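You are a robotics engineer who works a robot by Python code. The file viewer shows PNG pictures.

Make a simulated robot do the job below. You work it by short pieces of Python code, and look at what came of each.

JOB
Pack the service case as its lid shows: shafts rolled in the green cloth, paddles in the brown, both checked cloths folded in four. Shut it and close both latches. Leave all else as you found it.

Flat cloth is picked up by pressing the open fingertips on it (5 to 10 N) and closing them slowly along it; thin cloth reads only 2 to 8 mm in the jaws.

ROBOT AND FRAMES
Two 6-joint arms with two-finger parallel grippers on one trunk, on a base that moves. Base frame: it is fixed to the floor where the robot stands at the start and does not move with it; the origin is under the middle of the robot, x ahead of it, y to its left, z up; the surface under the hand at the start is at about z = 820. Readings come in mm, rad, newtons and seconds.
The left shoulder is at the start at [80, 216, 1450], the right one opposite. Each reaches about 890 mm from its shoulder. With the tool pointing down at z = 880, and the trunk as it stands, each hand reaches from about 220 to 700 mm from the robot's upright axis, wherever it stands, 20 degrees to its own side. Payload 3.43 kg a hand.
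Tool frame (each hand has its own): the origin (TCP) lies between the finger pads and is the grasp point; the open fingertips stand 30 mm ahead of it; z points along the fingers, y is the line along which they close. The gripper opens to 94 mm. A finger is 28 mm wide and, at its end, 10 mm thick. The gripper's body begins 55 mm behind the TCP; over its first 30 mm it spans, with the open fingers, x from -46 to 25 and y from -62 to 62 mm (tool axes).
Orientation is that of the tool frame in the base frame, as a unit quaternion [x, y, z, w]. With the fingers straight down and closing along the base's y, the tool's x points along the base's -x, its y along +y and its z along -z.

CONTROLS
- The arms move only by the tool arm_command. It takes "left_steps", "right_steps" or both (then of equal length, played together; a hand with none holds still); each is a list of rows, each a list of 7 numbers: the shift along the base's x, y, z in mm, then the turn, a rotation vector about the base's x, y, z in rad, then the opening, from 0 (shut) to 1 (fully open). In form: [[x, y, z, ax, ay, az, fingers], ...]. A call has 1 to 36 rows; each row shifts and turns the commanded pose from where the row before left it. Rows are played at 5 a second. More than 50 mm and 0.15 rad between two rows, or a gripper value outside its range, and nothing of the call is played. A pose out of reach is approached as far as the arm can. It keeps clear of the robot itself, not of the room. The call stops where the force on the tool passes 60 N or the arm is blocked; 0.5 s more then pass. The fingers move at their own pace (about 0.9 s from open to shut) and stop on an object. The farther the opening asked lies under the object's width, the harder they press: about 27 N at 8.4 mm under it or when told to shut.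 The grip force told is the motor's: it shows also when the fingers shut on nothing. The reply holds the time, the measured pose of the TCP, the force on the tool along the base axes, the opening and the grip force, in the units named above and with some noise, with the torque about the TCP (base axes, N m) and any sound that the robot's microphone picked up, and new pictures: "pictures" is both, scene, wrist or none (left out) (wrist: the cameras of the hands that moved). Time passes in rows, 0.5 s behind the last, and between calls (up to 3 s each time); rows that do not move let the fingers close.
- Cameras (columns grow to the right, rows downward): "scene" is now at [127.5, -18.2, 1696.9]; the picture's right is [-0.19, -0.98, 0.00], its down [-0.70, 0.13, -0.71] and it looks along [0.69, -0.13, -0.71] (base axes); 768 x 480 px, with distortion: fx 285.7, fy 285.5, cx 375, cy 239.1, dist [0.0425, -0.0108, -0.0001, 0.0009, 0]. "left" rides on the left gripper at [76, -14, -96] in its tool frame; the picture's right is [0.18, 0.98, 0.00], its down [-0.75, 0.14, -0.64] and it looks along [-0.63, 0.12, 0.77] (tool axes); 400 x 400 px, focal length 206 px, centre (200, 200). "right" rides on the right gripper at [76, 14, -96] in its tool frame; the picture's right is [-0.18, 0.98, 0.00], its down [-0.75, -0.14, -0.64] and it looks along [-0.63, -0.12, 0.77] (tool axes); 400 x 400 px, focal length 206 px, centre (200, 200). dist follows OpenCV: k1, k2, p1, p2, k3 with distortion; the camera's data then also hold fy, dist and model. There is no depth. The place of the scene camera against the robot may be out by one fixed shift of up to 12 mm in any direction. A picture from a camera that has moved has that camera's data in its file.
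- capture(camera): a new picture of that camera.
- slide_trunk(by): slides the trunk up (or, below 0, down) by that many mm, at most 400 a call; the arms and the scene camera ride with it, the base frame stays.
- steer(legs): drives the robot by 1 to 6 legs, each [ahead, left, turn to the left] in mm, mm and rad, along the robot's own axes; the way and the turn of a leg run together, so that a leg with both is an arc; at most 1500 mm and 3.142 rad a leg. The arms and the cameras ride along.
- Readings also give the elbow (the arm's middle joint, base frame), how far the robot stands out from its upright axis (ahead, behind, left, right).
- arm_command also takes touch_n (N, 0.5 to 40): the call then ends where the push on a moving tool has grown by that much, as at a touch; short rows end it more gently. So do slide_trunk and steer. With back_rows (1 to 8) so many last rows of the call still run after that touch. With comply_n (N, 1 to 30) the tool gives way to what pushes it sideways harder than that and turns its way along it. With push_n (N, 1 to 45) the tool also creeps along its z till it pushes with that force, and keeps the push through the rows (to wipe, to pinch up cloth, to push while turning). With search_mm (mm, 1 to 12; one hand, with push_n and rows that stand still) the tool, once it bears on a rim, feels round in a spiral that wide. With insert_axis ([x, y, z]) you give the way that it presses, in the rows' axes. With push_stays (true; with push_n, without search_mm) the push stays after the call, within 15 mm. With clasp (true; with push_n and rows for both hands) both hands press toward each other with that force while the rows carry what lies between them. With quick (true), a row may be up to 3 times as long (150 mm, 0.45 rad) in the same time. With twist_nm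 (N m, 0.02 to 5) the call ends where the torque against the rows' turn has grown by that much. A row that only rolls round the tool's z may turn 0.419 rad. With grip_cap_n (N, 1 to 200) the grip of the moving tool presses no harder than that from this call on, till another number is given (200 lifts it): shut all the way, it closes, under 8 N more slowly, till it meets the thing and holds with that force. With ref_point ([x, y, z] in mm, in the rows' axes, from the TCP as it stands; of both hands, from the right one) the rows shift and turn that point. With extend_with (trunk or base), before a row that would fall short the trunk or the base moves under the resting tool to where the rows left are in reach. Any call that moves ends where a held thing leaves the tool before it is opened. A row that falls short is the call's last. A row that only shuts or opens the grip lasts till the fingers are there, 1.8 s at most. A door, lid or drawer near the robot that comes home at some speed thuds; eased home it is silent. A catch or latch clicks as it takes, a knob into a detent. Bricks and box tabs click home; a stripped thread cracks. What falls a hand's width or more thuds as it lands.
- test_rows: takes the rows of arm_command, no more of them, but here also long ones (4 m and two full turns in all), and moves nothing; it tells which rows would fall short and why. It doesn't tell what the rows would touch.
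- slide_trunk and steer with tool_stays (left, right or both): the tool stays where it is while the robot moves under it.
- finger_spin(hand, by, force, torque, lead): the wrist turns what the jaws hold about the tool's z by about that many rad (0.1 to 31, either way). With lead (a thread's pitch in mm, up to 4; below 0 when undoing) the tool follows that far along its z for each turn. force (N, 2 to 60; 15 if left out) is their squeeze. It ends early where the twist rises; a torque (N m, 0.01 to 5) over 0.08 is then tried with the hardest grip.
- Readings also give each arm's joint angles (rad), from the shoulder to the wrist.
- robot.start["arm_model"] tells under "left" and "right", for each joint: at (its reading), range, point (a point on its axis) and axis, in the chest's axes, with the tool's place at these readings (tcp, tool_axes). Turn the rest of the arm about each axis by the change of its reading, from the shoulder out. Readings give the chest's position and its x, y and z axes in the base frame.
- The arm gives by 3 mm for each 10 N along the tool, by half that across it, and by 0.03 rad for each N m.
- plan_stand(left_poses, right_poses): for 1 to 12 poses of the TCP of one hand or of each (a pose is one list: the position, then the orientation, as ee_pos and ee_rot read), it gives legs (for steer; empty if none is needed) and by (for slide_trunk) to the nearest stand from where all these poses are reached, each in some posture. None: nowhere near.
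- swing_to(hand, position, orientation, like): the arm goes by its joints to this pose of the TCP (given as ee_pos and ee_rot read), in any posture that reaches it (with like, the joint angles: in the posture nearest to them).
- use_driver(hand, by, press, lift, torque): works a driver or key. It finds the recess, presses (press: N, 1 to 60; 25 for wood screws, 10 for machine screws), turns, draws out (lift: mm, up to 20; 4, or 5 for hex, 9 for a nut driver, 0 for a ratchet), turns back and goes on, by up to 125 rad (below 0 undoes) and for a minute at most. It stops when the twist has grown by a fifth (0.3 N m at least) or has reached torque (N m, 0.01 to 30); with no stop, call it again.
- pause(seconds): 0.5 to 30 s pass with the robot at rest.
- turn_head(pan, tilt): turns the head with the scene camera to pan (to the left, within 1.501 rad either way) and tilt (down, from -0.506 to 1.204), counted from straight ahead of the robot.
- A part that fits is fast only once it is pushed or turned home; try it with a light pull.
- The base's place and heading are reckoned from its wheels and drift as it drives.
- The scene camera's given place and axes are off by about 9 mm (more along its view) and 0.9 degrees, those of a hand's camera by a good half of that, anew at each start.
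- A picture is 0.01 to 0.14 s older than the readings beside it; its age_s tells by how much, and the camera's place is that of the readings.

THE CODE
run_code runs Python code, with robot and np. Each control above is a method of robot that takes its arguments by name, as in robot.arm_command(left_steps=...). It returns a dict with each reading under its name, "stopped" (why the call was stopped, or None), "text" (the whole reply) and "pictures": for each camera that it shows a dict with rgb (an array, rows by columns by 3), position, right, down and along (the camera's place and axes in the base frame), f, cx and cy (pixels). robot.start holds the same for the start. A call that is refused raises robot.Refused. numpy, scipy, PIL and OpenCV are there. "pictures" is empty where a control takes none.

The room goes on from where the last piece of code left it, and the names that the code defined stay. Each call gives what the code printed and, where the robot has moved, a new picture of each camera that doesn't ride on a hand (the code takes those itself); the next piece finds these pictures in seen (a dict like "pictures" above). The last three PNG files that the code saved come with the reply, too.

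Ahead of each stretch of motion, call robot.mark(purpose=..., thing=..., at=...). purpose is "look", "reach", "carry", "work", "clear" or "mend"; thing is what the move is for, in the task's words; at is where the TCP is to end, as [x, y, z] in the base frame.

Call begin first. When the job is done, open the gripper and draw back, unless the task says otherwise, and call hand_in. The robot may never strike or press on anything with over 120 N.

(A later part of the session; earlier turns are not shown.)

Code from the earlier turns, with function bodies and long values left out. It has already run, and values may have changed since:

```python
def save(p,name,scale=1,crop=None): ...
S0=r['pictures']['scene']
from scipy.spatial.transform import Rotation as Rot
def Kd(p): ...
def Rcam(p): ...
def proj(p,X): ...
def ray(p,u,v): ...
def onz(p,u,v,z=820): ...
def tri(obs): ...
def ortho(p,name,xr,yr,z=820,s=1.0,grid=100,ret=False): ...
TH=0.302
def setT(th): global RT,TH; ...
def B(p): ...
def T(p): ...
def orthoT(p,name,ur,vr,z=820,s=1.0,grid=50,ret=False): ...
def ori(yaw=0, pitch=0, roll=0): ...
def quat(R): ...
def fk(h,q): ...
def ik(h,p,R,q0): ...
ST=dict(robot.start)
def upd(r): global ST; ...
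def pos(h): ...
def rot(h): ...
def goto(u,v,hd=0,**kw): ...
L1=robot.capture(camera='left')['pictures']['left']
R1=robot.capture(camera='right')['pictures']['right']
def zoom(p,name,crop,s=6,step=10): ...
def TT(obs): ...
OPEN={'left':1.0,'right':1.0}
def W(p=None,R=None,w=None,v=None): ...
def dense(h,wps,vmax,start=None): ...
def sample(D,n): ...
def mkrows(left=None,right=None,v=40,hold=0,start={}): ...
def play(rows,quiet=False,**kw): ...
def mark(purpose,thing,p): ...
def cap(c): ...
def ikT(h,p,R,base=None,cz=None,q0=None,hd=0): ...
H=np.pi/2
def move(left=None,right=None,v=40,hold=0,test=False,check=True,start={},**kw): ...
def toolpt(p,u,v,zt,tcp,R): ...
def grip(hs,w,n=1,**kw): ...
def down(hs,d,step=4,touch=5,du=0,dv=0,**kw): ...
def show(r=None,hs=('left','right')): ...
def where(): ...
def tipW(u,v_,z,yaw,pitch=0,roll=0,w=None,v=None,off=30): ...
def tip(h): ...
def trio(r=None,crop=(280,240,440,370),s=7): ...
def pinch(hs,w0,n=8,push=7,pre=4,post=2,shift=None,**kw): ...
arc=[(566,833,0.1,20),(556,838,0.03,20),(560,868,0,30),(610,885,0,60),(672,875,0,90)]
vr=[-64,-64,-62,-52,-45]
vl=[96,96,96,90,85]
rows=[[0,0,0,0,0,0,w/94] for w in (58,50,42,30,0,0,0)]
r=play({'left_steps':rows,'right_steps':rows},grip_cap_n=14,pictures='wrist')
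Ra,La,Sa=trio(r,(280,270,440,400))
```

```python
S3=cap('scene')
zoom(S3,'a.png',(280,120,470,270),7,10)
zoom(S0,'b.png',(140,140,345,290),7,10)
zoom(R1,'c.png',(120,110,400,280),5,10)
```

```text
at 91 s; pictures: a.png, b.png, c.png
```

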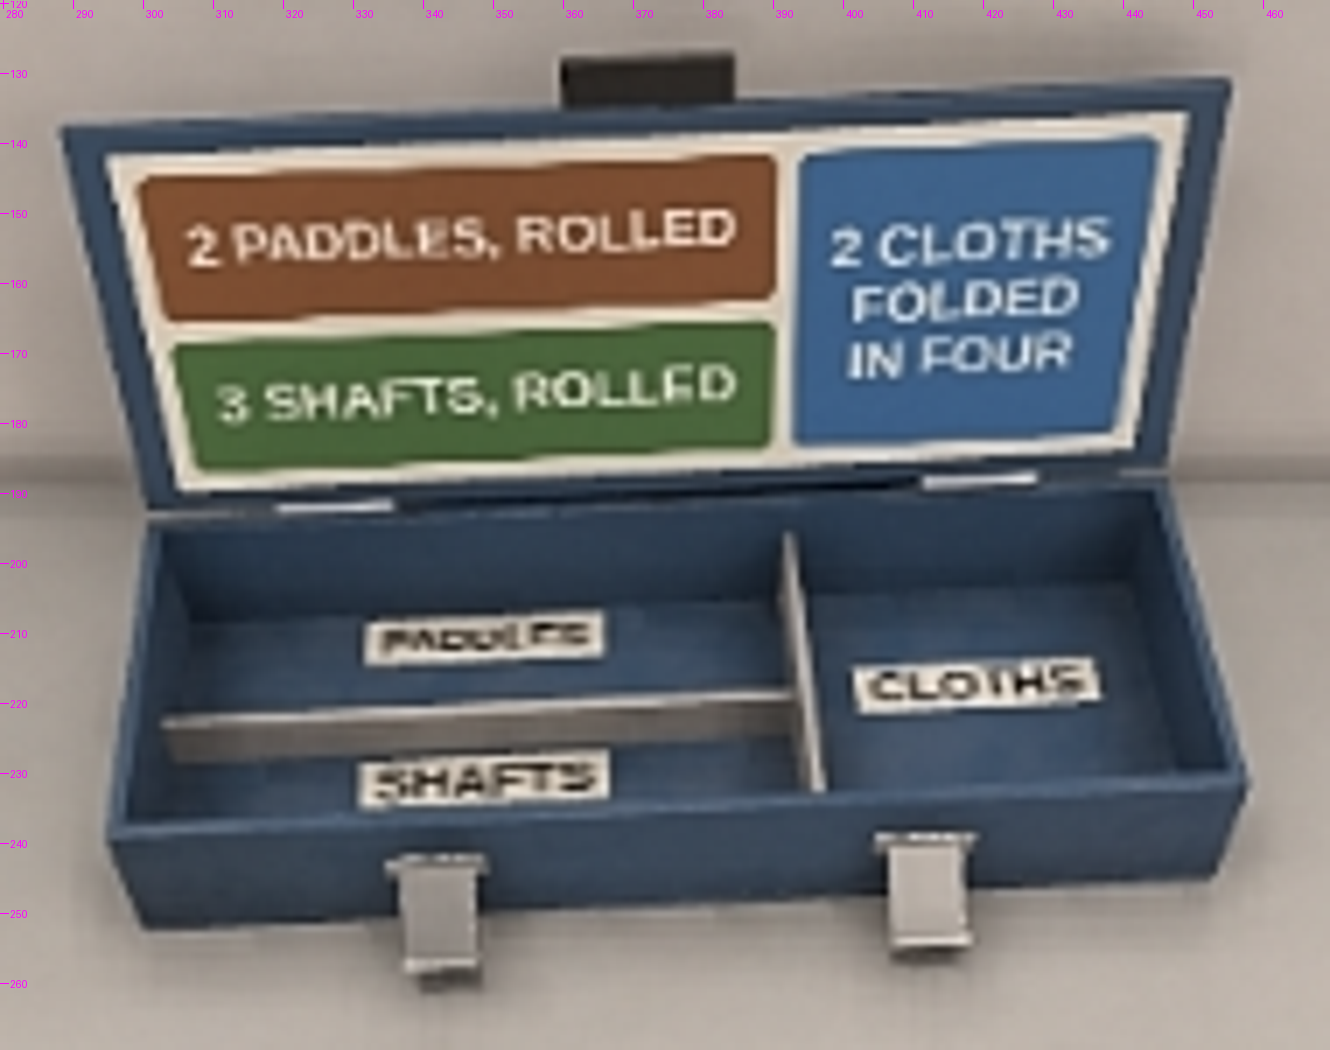

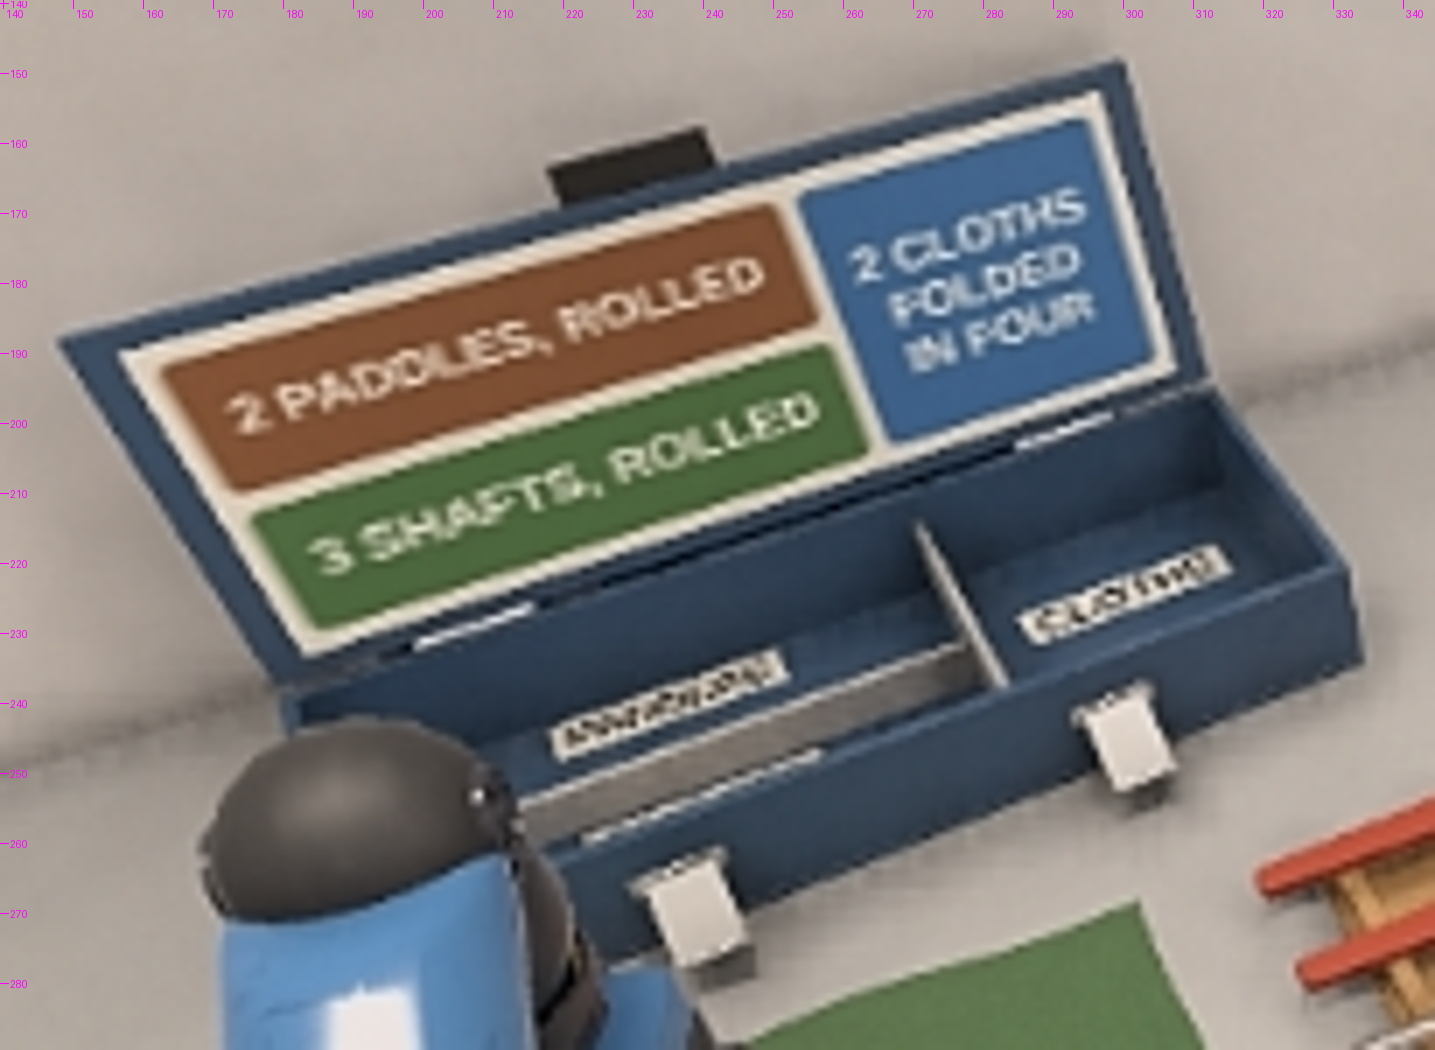

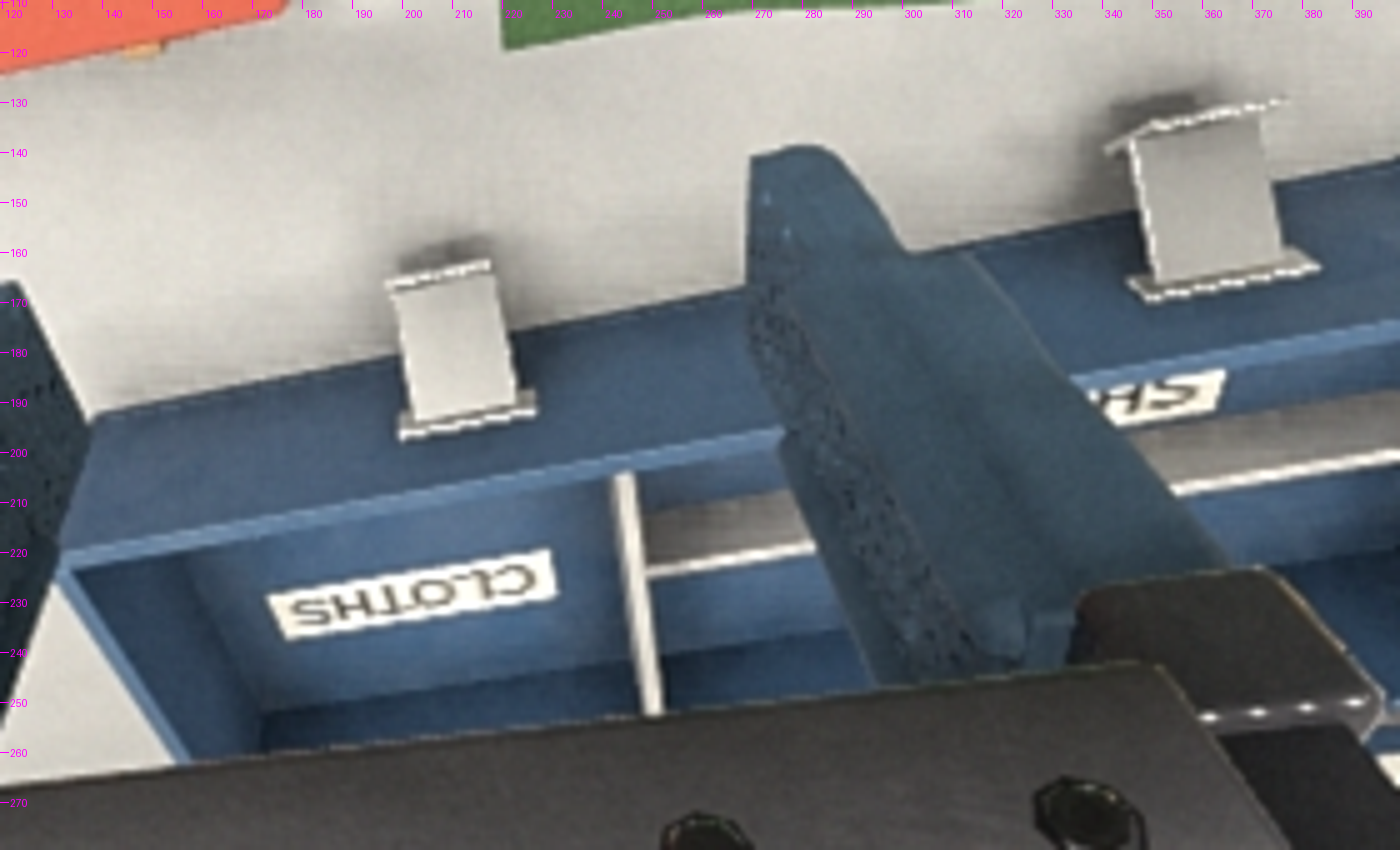

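```python
def onplane(p,u,v,P0,n):
    r=RT.T@ray(p,u,v); o=T(p['position']); return o+r*np.dot(np.array(P0)-o,n)/np.dot(r,n)
FLb=T(onz(S3,300,252.5,822)); FRb=T(onz(S3,453,245,822)); print('front bottom L,R',FLb,FRb)
d=(FLb-FRb)/np.linalg.norm(FLb-FRb); n=np.array([d[1],-d[0],0]); print('case yaw',np.arctan2(n[1],n[0]),np.linalg.norm(FLb-FRb))
FLt=onplane(S3,294.7,239.5,FLb,n);FRt=onplane(S3,457.7,231.5,FLb,n);print('front top',FLt,FRt)
zt=(FLt[2]+FRt[2])/2
print('back top',T(onz(S3,300.7,193.5,zt)),T(onz(S3,446.5,188,zt)))
for z in (826,830): print('floor back',z,T(onz(S3,306.5,208,z)),T(onz(S3,441,202.5,z)),'divider foot',T(onz(S3,304.5,228.5,z)),T(onz(S3,391,224.5,z)))
D0=T(onz(S3,304.5,228.5,828)); print('divider top',onplane(S3,302.7,223,D0,n),onplane(S3,392,219,D0,n))
print('cross divider',TT([(S3,392.3,195.5),(S0,270.7,214)]),TT([(S3,392,218.5),(R1,249.5,223.5)]))
print('lid top corners',TT([(S3,288,138),(S0,147.7,188)]),TT([(S3,455.5,130.5),(S0,300,148)]))
print('handle',TT([(S3,359.5,128),(S0,217.7,163.5)]),TT([(S3,384.5,127),(S0,240,157.7)]))
print('lid bottom',TT([(S3,300.3,192),(S0,178.5,237.5)]),TT([(S3,446.5,186),(S0,312.5,193)]))
print('R1 front bottom',T(onz(R1,138,192,822)),T(onz(R1,399,141,822)),'L1',T(onz(L1,173.5,183.5,822)))
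F1=T(onz(R1,138,192,822)); print('R1 top',onplane(R1,130.5,221,F1,n),onplane(R1,399,173.5,F1,n))
print('R1 divider foot',T(onz(R1,249,211.5,828)),T(onz(R1,399,187.5,828)), 'back floor',T(onz(R1,172,251,828)),T(onz(R1,399,213,828)))
D1=T(onz(R1,249,211.5,828)); print('R1 divider top',onplane(R1,249.5,222.5,D1,n))
print('latch R',TT([(S3,411.5,239),(R1,213,194)]),TT([(S3,412.3,254),(R1,207,164)]))
print('latch L',TT([(S3,341.7,242.5),(R1,365,165.5)]),TT([(S3,342.3,257.3),(R1,362,132.5)]))
```

```text
front bottom L,R [969.74411166 225.67523962 822.        ] [ 999.94930182 -326.59885186  822.        ]
case yaw 0.05463795494628702 553.0994717361293
front top [969.70695953 226.35453213 901.95878898] [ 999.83350993 -324.48170381  903.40996831]
back top [1183.25977861  237.31707394  902.68437865] [1209.98066701 -317.83361187  902.68437865]
floor back 826 [1178.9304319   229.92192406  826.        ] [1206.21324749 -310.84380229  826.        ] divider foot [1075.3256846   223.55923508  826.        ] [1093.39184803 -104.45147751  826.        ]
floor back 830 [1175.33600135  228.6602441   830.        ] [1202.49132714 -309.57853961  830.        ] divider foot [1072.21538837  222.3272873   830.        ] [1090.19713048 -104.15066495  830.        ]
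divider top [1073.77144627  222.92662667  860.98435518] [1091.78978674 -106.5221391   860.79379346]
cross divider (array([1207. , -108.7,  865.9]), array([3.2, 3.2])) (array([1087.5, -101.4,  859.9]), array([7.6, 7.6]))
lid top corners (array([1274.7,  258.4, 1079.1]), array([2.1, 2.1])) (array([1264.6, -309. , 1109.6]), array([4.2, 4.2]))
handle (array([1292. ,   12.1, 1105.4]), array([3.1, 3.1])) (array([1281.8,  -72.2, 1114.9]), array([3.7, 3.7]))
lid bottom (array([1227.5,  255. ,  867. ]), array([2.1, 2.1])) (array([1209.7, -312.3,  911.4]), array([3.8, 3.8]))
R1 front bottom [ 983.5582899  -311.31733402  822.        ] [964.67439458 165.86553278 822.        ] L1 [962.69582879 229.42883942 822.        ]
R1 top [ 983.18522287 -304.49614691  905.69672852] [960.84463061 103.98101304 911.20206626]
R1 divider foot [1075.95081154  -92.03918577  828.        ] [1067.01093523  201.03187544  828.        ] back floor [1180.21000847 -294.97765564  828.        ] [1143.27328989  230.26661625  828.        ]
R1 divider top [1076.21290742  -96.83136765  859.77258658]
latch R (array([ 959.7, -160.2,  905.7]), array([7.3, 7.3])) (array([ 847.8, -149.1,  996.5]), array([1.8, 1.8]))
latch L (array([957.4,  69.6, 893. ]), array([4.6, 4.6])) (array([914.1,  66.2, 870.6]), array([3.5, 3.5]))
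at 91 s; pictures: none, as the robot has not moved
```

```python
def stand(r):
    b=list(ST['robot x, y, heading'])
    for a,l,t in r['legs'] or []:
        c,s=np.cos(b[2]),np.sin(b[2]); b[0]+=c*a-s*l; b[1]+=s*a+c*l; b[2]+=t
    return T([b[0],b[1],0])[:2].round(0),round(b[2]-TH,2),r['by']
for u in (1060,1100,1130,1160,1190):
    r=robot.plan_stand(left_poses=[list(B((u,176,870)))+quat(ori(-H))],right_poses=[list(B((u,-256,870)))+quat(ori(H))])
    print(u,r['text'].replace('\n',' '), stand(r) if r.get('legs') is not None else None)
CY=0.05
for cz in (1450,1400,1360,1330):
    print(cz)
    for u,z,p in [(800,1000,0.3),(950,1000,0.3),(1100,960,0.4),(1100,920,0.4),(1060,880,0.25),(1023,832,0),(1023,832,0.1),(1023,930,0.1)]:
        w=tipW(u,6,z,H+CY,p); q,e=ikT('right',w['p'],w['R'],base=(395,45),cz=cz,hd=CY)
        print('   ',(u,z,p),q.round(2),round(e,1))
```

```text
1060 legs: [[150.0, 75.0, 0.0]] by: -200.0 (array([442.,  35.]), -0.0, -200.0)
1100 legs: [[150.0, 0.0, 0.0]] by: -200.0 (array([442., -40.]), -0.0, -200.0)
1130 legs: None by: None None
1160 legs: None by: None None
1190 legs: None by: None None
1450
    (800, 1000, 0.3) [-0.56 -0.07  0.    2.2  -0.18 -1.88 -1.09] 0.0
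    (950, 1000, 0.3) [-0.36  0.27  0.    1.78 -0.12 -1.77 -1.25] 0.0
    (1100, 960, 0.4) [-0.27  0.59  0.    1.12 -0.13 -1.33 -1.3 ] 0.0
    (1100, 920, 0.4) [-0.27  0.59  0.    0.99 -0.13 -1.2  -1.28] 0.0
    (1060, 880, 0.25) [-0.27  0.58  0.    0.91 -0.08 -1.26 -1.28] 0.0
    (1023, 832, 0) [-0.26  0.81  0.    0.35  0.   -1.16 -1.31] 0.0
    (1023, 832, 0.1) [-0.27  0.63  0.    0.69 -0.03 -1.23 -1.29] 0.0
    (1023, 930, 0.1) [-0.27  0.56  0.    1.14 -0.03 -1.6  -1.3 ] 0.0
1400
    (800, 1000, 0.3) [-0.56 -0.02  0.    2.31 -0.19 -2.01 -1.12] 7.0
    (950, 1000, 0.3) [-0.36  0.33  0.    1.87 -0.13 -1.92 -1.27] 0.0
    (1100, 960, 0.4) [-0.27  0.6   0.    1.25 -0.12 -1.48 -1.31] 0.0
    (1100, 920, 0.4) [-0.27  0.59  0.    1.15 -0.12 -1.36 -1.3 ] 0.0
    (1060, 880, 0.25) [-0.27  0.56  0.    1.1  -0.08 -1.43 -1.3 ] 0.0
    (1023, 832, 0) [-0.26  0.67  0.    0.8   0.   -1.46 -1.31] 0.0
    (1023, 832, 0.1) [-0.27  0.57  0.    0.96 -0.03 -1.44 -1.29] 0.0
    (1023, 930, 0.1) [-0.27  0.57  0.    1.27 -0.03 -1.75 -1.3 ] 0.0
1360
    (800, 1000, 0.3) [-0.56 -0.01  0.    2.39 -0.2  -2.01 -1.14] 27.9
    (950, 1000, 0.3) [-0.36  0.38  0.    1.92 -0.13 -2.01 -1.28] 3.8
    (1100, 960, 0.4) [-0.27  0.63  0.    1.33 -0.12 -1.58 -1.33] 0.0
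    (1100, 920, 0.4) [-0.27  0.6   0.    1.25 -0.12 -1.48 -1.31] 0.0
    (1060, 880, 0.25) [-0.27  0.57  0.    1.22 -0.08 -1.55 -1.31] 0.0
    (1023, 832, 0) [-0.26  0.64  0.    0.97  0.   -1.61 -1.31] 0.0
    (1023, 832, 0.1) [-0.27  0.56  0.    1.11 -0.03 -1.57 -1.3 ] 0.0
    (1023, 930, 0.1) [-0.27  0.59  0.    1.36 -0.03 -1.85 -1.31] 0.0
1330
    (800, 1000, 0.3) [-0.57 -0.    0.    2.45 -0.22 -2.01 -1.15] 43.5
    (950, 1000, 0.3) [-0.36  0.39  0.    1.97 -0.14 -2.01 -1.29] 19.0
    (1100, 960, 0.4) [-0.27  0.66  0.    1.38 -0.12 -1.66 -1.34] 0.0
    (1100, 920, 0.4) [-0.27  0.62  0.    1.32 -0.12 -1.56 -1.32] 0.0
    (1060, 880, 0.25) [-0.27  0.58  0.    1.29 -0.08 -1.64 -1.31] 0.0
    (1023, 832, 0) [-0.26  0.64  0.    1.07  0.   -1.71 -1.31] 0.0
    (1023, 832, 0.1) [-0.27  0.56  0.    1.2  -0.03 -1.66 -1.3 ] 0.0
    (1023, 930, 0.1) [-0.27  0.62  0.    1.41 -0.03 -1.93 -1.31] 0.0
at 91 s; pictures: scene
```

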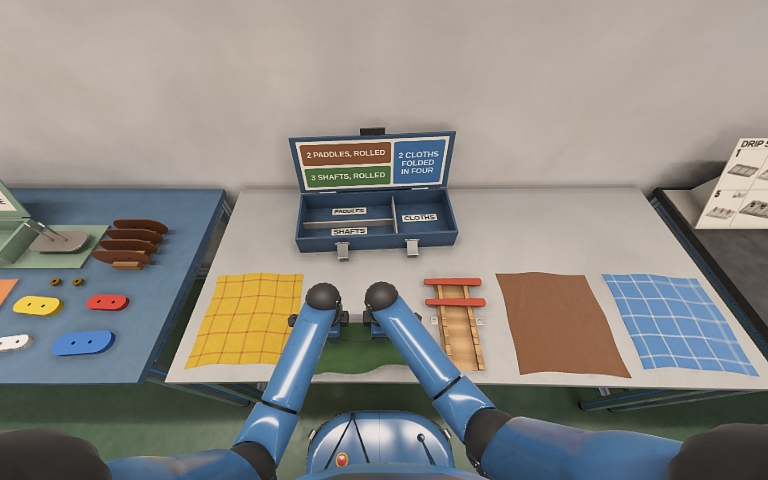

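```python
def pairW(pts,half,v=None):
    # pts: (u,v,ztip,yaw,pitch[,w]); both hands as one body, tips 2*half apart
    L=[];Rr=[]
    for p in pts:
        u,y,z,yaw,pit=p[:5]; w=p[5] if len(p)>5 else None; sp=p[6] if len(p)>6 else v
        Z=Rot.from_euler('z',yaw).as_matrix()
        for lst,sg in((L,1),(Rr,-1)):
            Rt=Z@(RT.T@ori(-sg*H,pit)); c=np.array([u,y,z])+Z@np.array([0,sg*half,0])
            lst.append(W(c-30*Rt[:,2],RT@Rt,w,sp))
    return dict(left=L,right=Rr)
mark('carry','shaft roll',(1023,6,862))
r=move(**pairW([(684,20,850,0,0,None,10),(705,20,920,0,0.1),(760,20,985,0,0.25)],65),v=25,pictures='wrist')
Ra,La,Sa=trio(r,(280,230,440,360))
```

```text
STOPPED: stopped in row 5 (left hand): the held thing left the tool; the commanded pose is now the measured one
left uvz [692.5  85.  918.4] z [ 0.05 -0.   -1.  ] y [ 1.   -0.    0.05] F [-2.2 -3.9 -0.6] w 18.5 g 0.0 q [-0.28 -0.09  0.    1.9  -0.01 -1.75 -1.29]
right uvz [692.1 -45.4 917.6] z [ 0.06 -0.   -1.  ] y [-1.    0.   -0.06] F [-1.   1.9  0.1] w 18.5 g 0.1 q [-0.6   0.05  0.    1.74 -0.04 -1.74 -0.98]
at 93 s; pictures: scene, a.png, b.png, c.png
```

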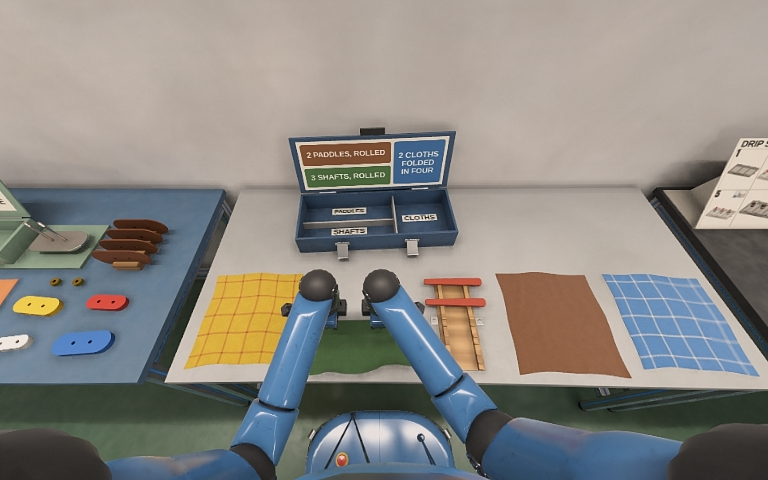

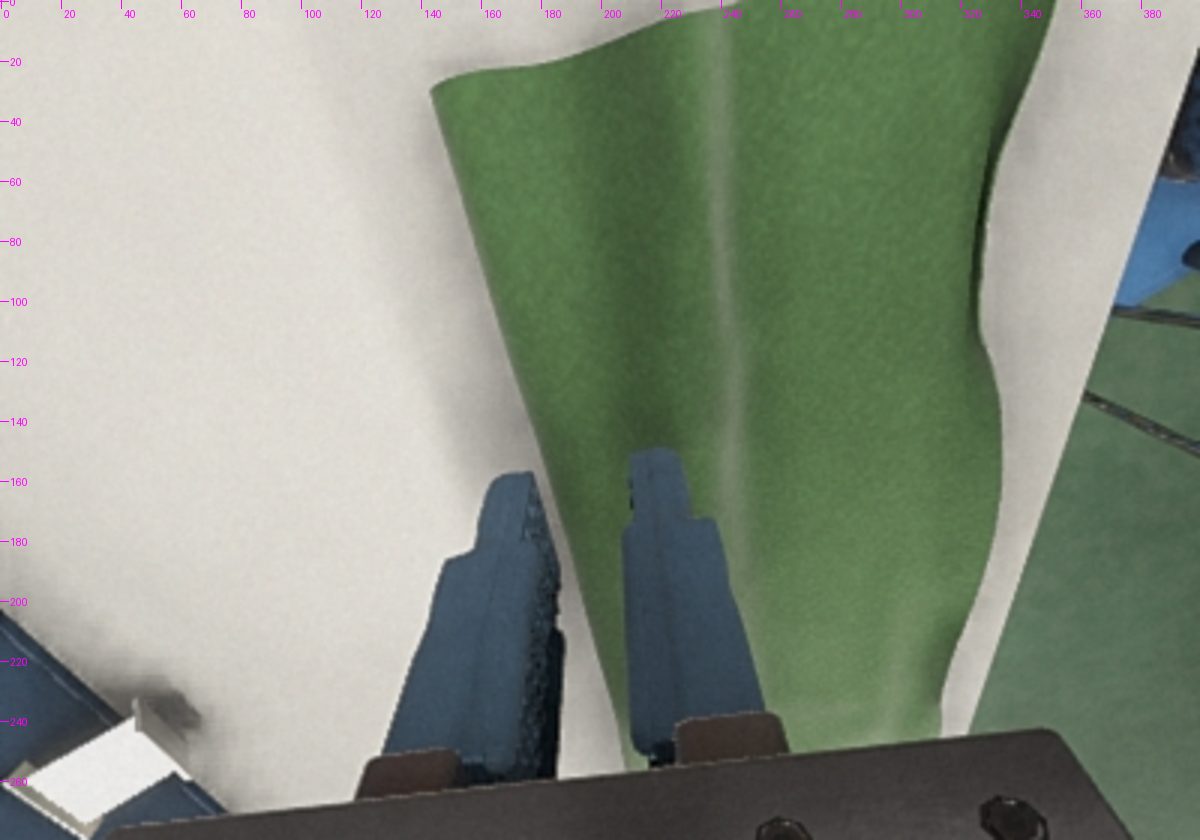

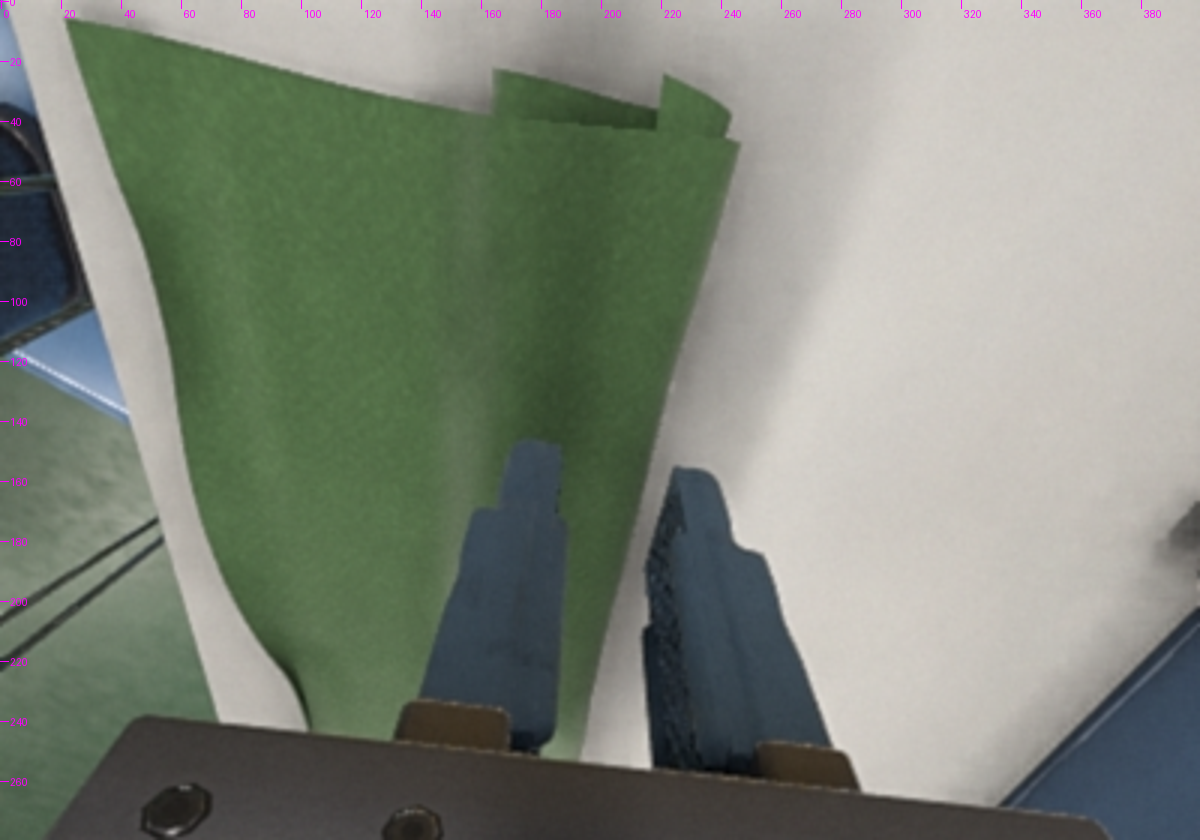

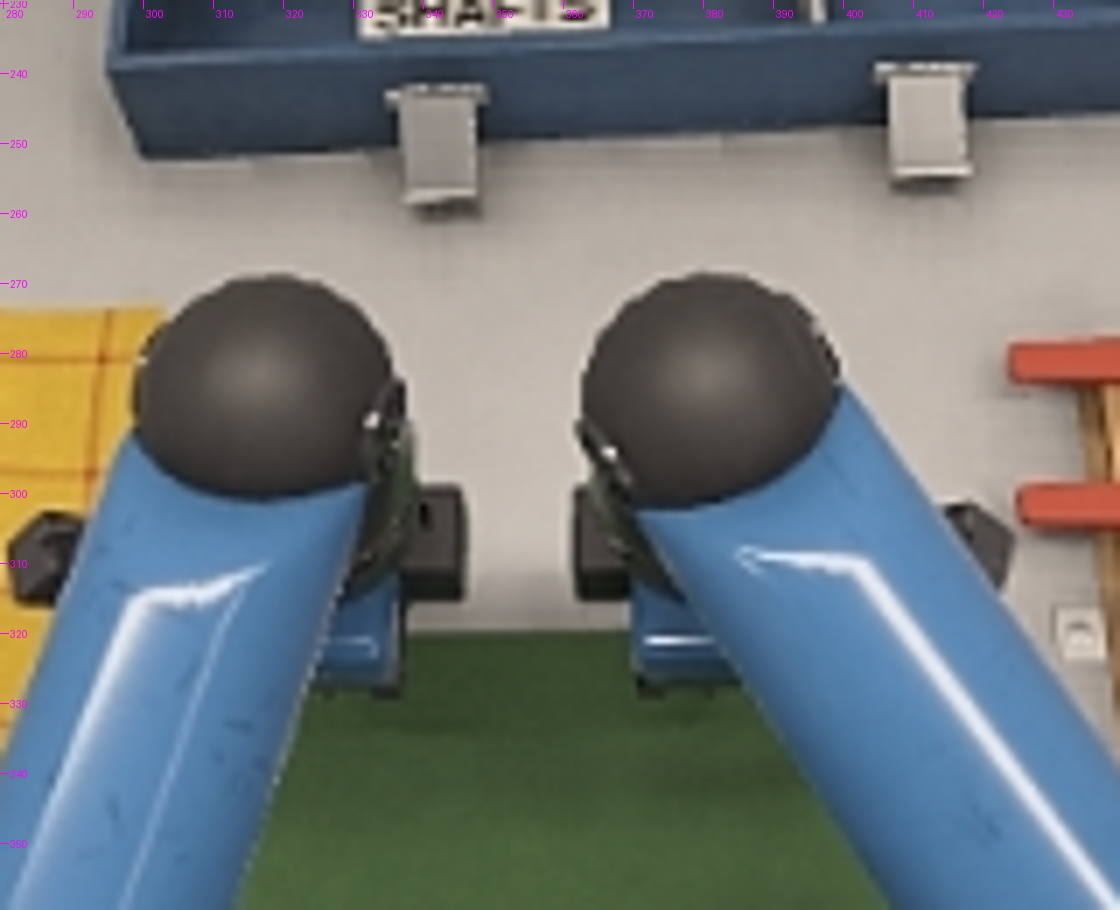

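```python
print('front R',[T(onz(Ra,*uv,832)).round(0) for uv in [(143,30),(178,140),(205,235)]])
print('front L',[T(onz(La,*uv,832)).round(0) for uv in [(246,48),(221,140),(194,250)]],'rear L',T(onz(La,164,23,828)).round(0))
OPEN['left']=OPEN['right']=18.5/94
mark('mend','shaft roll: grip anew by the cloth ends',(684,-106,856))
r=move(right=[W((686,-95,900),ori(H),w=76),W((684,-107,872),w=80,v=12)],left=[W((686,132,900),ori(-H),w=76),W((684,141,872),w=80,v=12)],v=16,pictures='wrist',grip_cap_n=200)
Ra,La,Sa=trio(r,(280,270,440,400))
```

```text
front R [array([ 722., -128.,  832.]), array([719., -46., 832.]), array([717.,  92., 832.])]
front L [array([718., 156., 832.]), array([717.,  86., 832.]), array([720., -86., 832.])] rear L [659. 159. 828.]
left uvz [683.9 140.7 872. ] z [-0.  0. -1.] y [ 1. -0. -0.] F [ 0.7 -3.6  2.8] w 78.0 g 0.1 q [-0.11 -0.12  0.    1.78 -0.   -1.66 -1.46]
right uvz [ 683.6 -107.3  871.6] z [ 0.  0. -1.] y [-1.  0. -0.] F [-0.1  1.  -0.4] w 79.4 g 0.1 q [-0.45 -0.03  0.    1.69  0.   -1.66 -1.12]
at 95 s; pictures: scene, a.png, b.png, c.png
```

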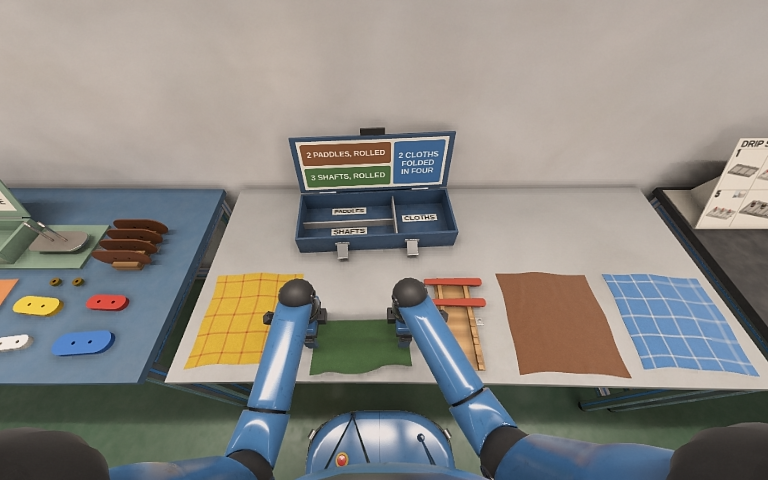

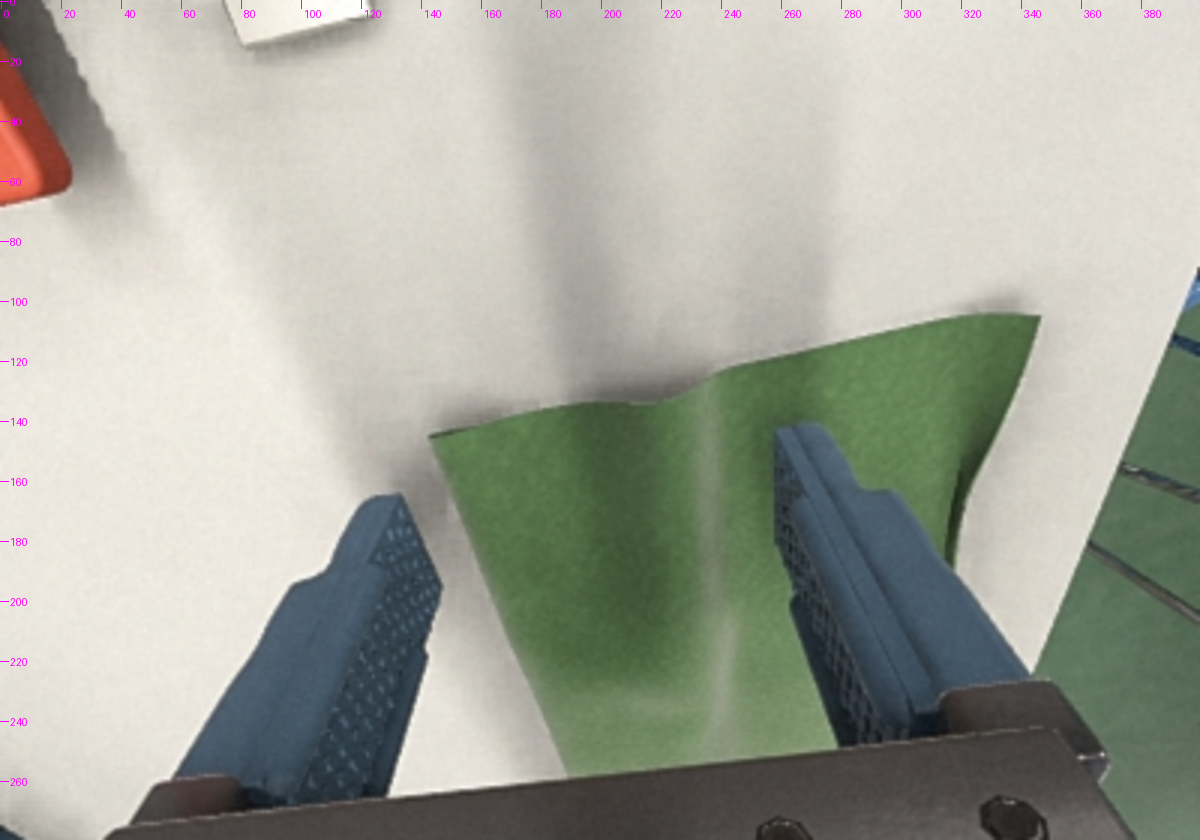

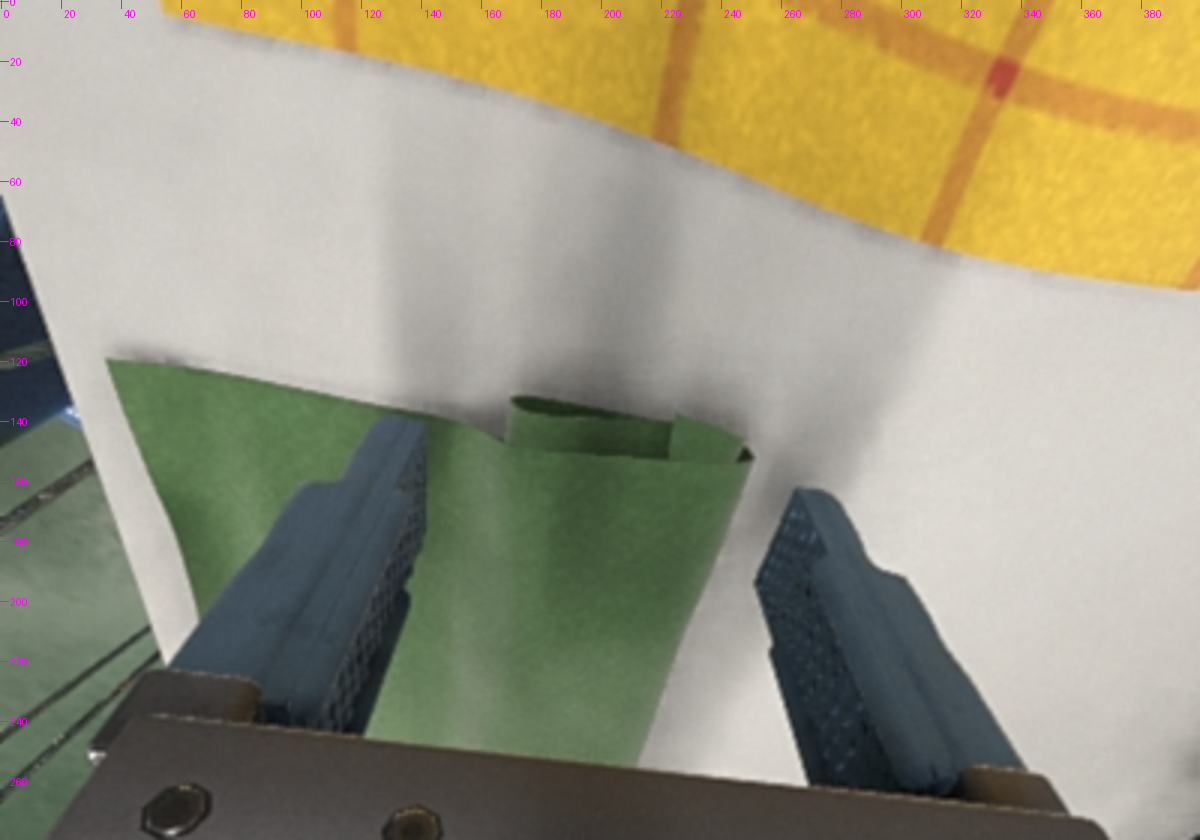

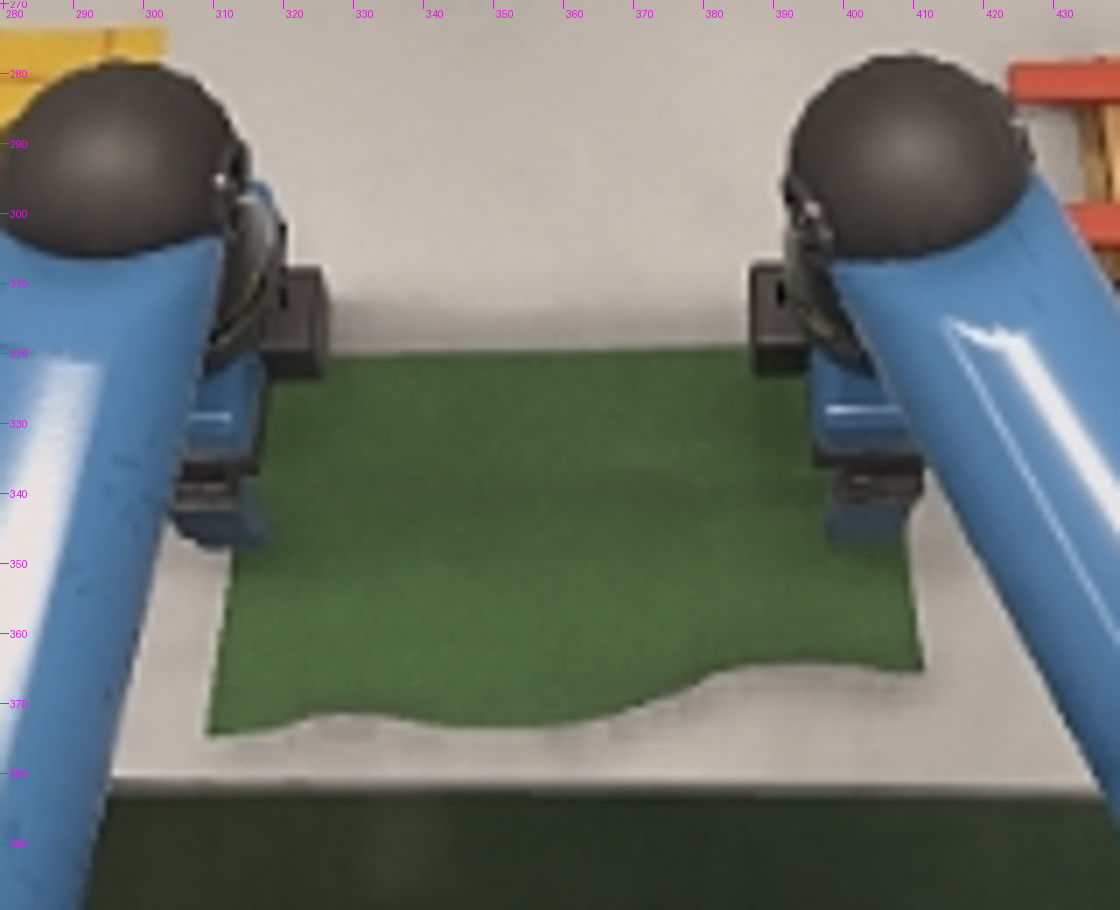

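```python
r=move(right=[W((688,-106,855),w=72)],left=[W((688,138,855),w=72)],v=8)
r=pinch(['left','right'],72,n=12,pre=3,post=3,pictures='wrist')
Ra,La,Sa=trio(r,(280,270,440,400))
```

```text
left uvz [688.2 138.6 855.6] z [-0.  0. -1.] y [ 1. -0. -0.] F [ 0.9 -4.2  0.3] w 73.1 g 0.2 q [-0.12 -0.1   0.    1.71 -0.   -1.61 -1.45]
right uvz [ 688.1 -106.3  855.9] z [ 0.  0. -1.] y [-1.  0. -0.] F [ 0.2  2.2 -1.1] w 73.5 g 0.1 q [-0.44 -0.02  0.    1.62  0.   -1.6  -1.13]
left uvz [687.5 138.3 851.4] z [ 0.   -0.01 -1.  ] y [ 1.   -0.01  0.  ] F [-2.5 -4.4  6.7] w 7.0 g 6.1 q [-0.11 -0.1   0.    1.7   0.   -1.6  -1.46]
right uvz [ 687.9 -105.1  851.2] z [ 0. -0. -1.] y [-1. -0. -0.] F [-1.   2.5  7. ] w 7.3 g 5.4 q [-0.45 -0.01  0.    1.6   0.   -1.59 -1.13]
at 107 s; pictures: scene, a.png, b.png, c.png
```

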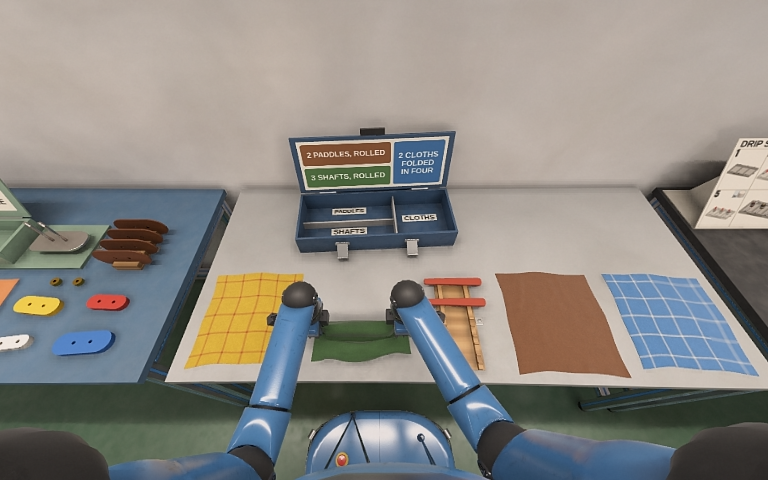

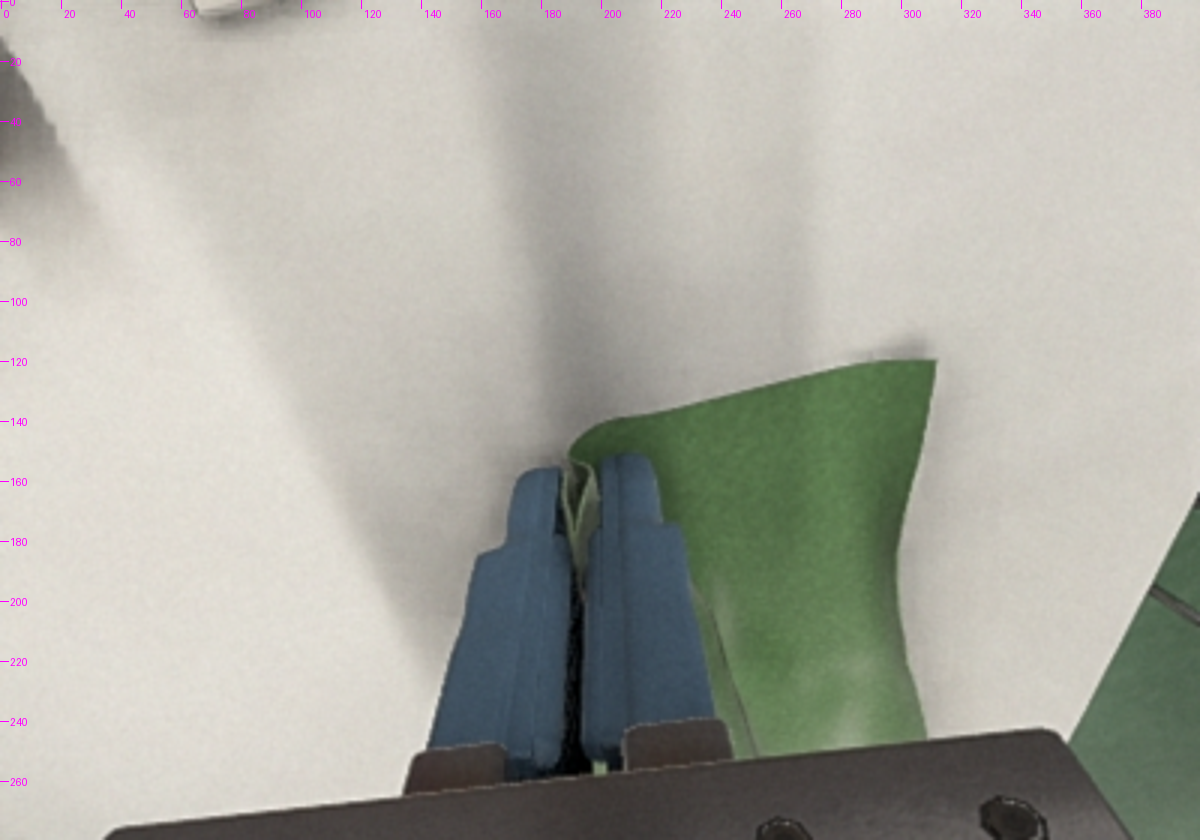

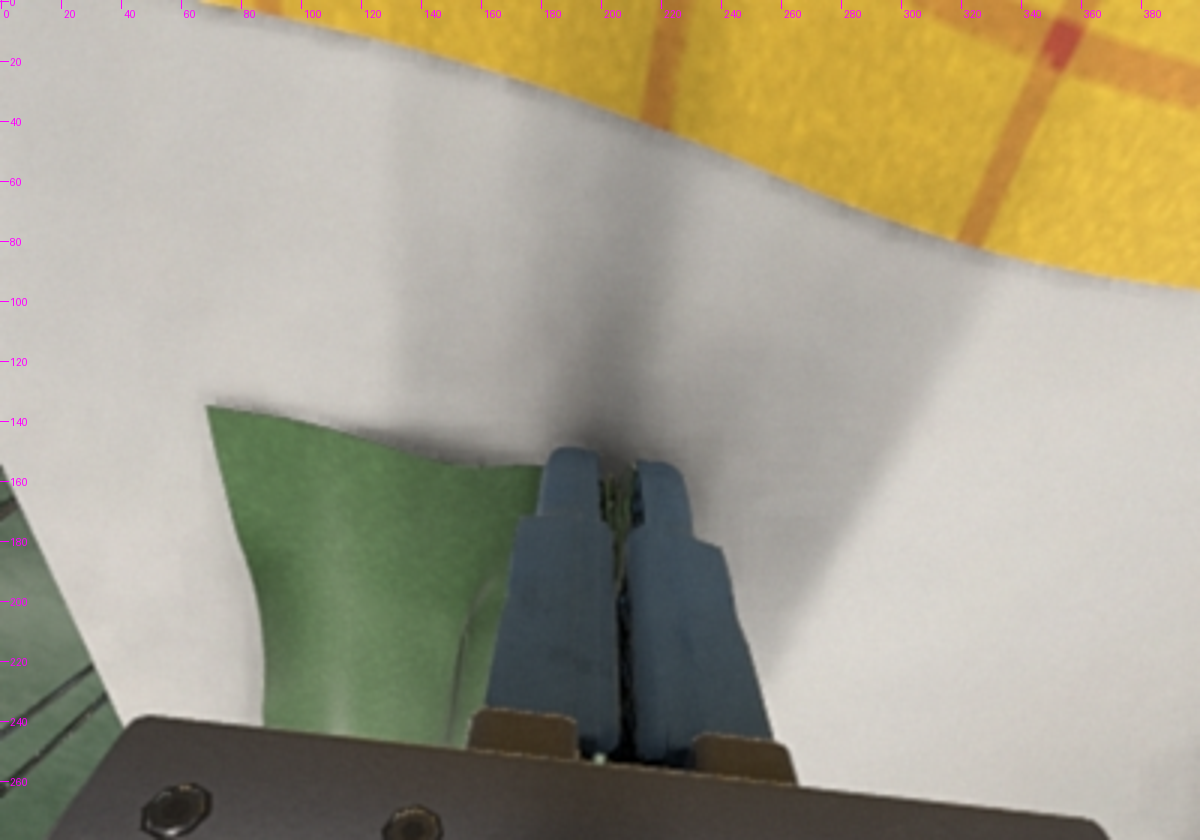

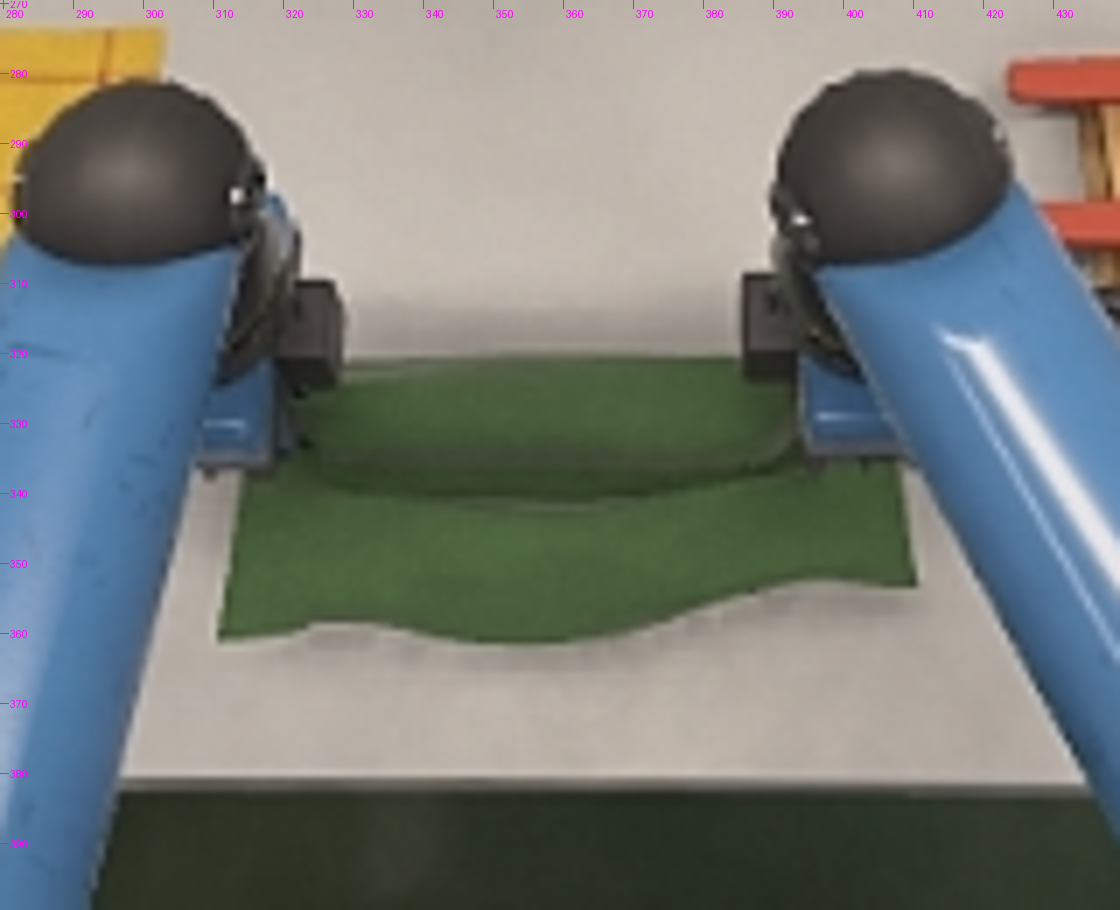

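```python
grip(['left','right'],0,2)
mark('carry','shaft roll',(1023,-50,862))
r=move(**pairW([(688,16.5,840,0,0,None,5),(692,16.5,862,0,0,None,10)],121),pictures='wrist')
Ra,La,Sa=trio(r,(280,270,440,400))
```

```text
left uvz [687.5 138.3 851.4] z [ 0.   -0.01 -1.  ] y [ 1.   -0.01  0.  ] F [-2.7 -4.6  6.9] w 7.0 g 5.9 q [-0.11 -0.1   0.    1.7   0.   -1.6  -1.46]
right uvz [ 687.9 -105.1  851.2] z [ 0. -0. -1.] y [-1. -0. -0.] F [-1.   2.5  6.8] w 7.3 g 5.1 q [-0.45 -0.01  0.    1.6   0.   -1.59 -1.13]
left uvz [692.7 137.9 889.6] z [ 0.    0.01 -1.  ] y [1. 0. 0.] F [-1.2 -2.9 -2.2] w 6.6 g 4.7 q [-0.12 -0.1   0.    1.81 -0.   -1.72 -1.45]
right uvz [ 692.6 -105.4  889.1] z [-0. -0. -1.] y [-1. -0.  0.] F [-0.4  0.7 -1.8] w 6.6 g 3.1 q [-0.44 -0.01  0.    1.72 -0.   -1.71 -1.13]
at 110 s; pictures: scene, a.png, b.png, c.png
```

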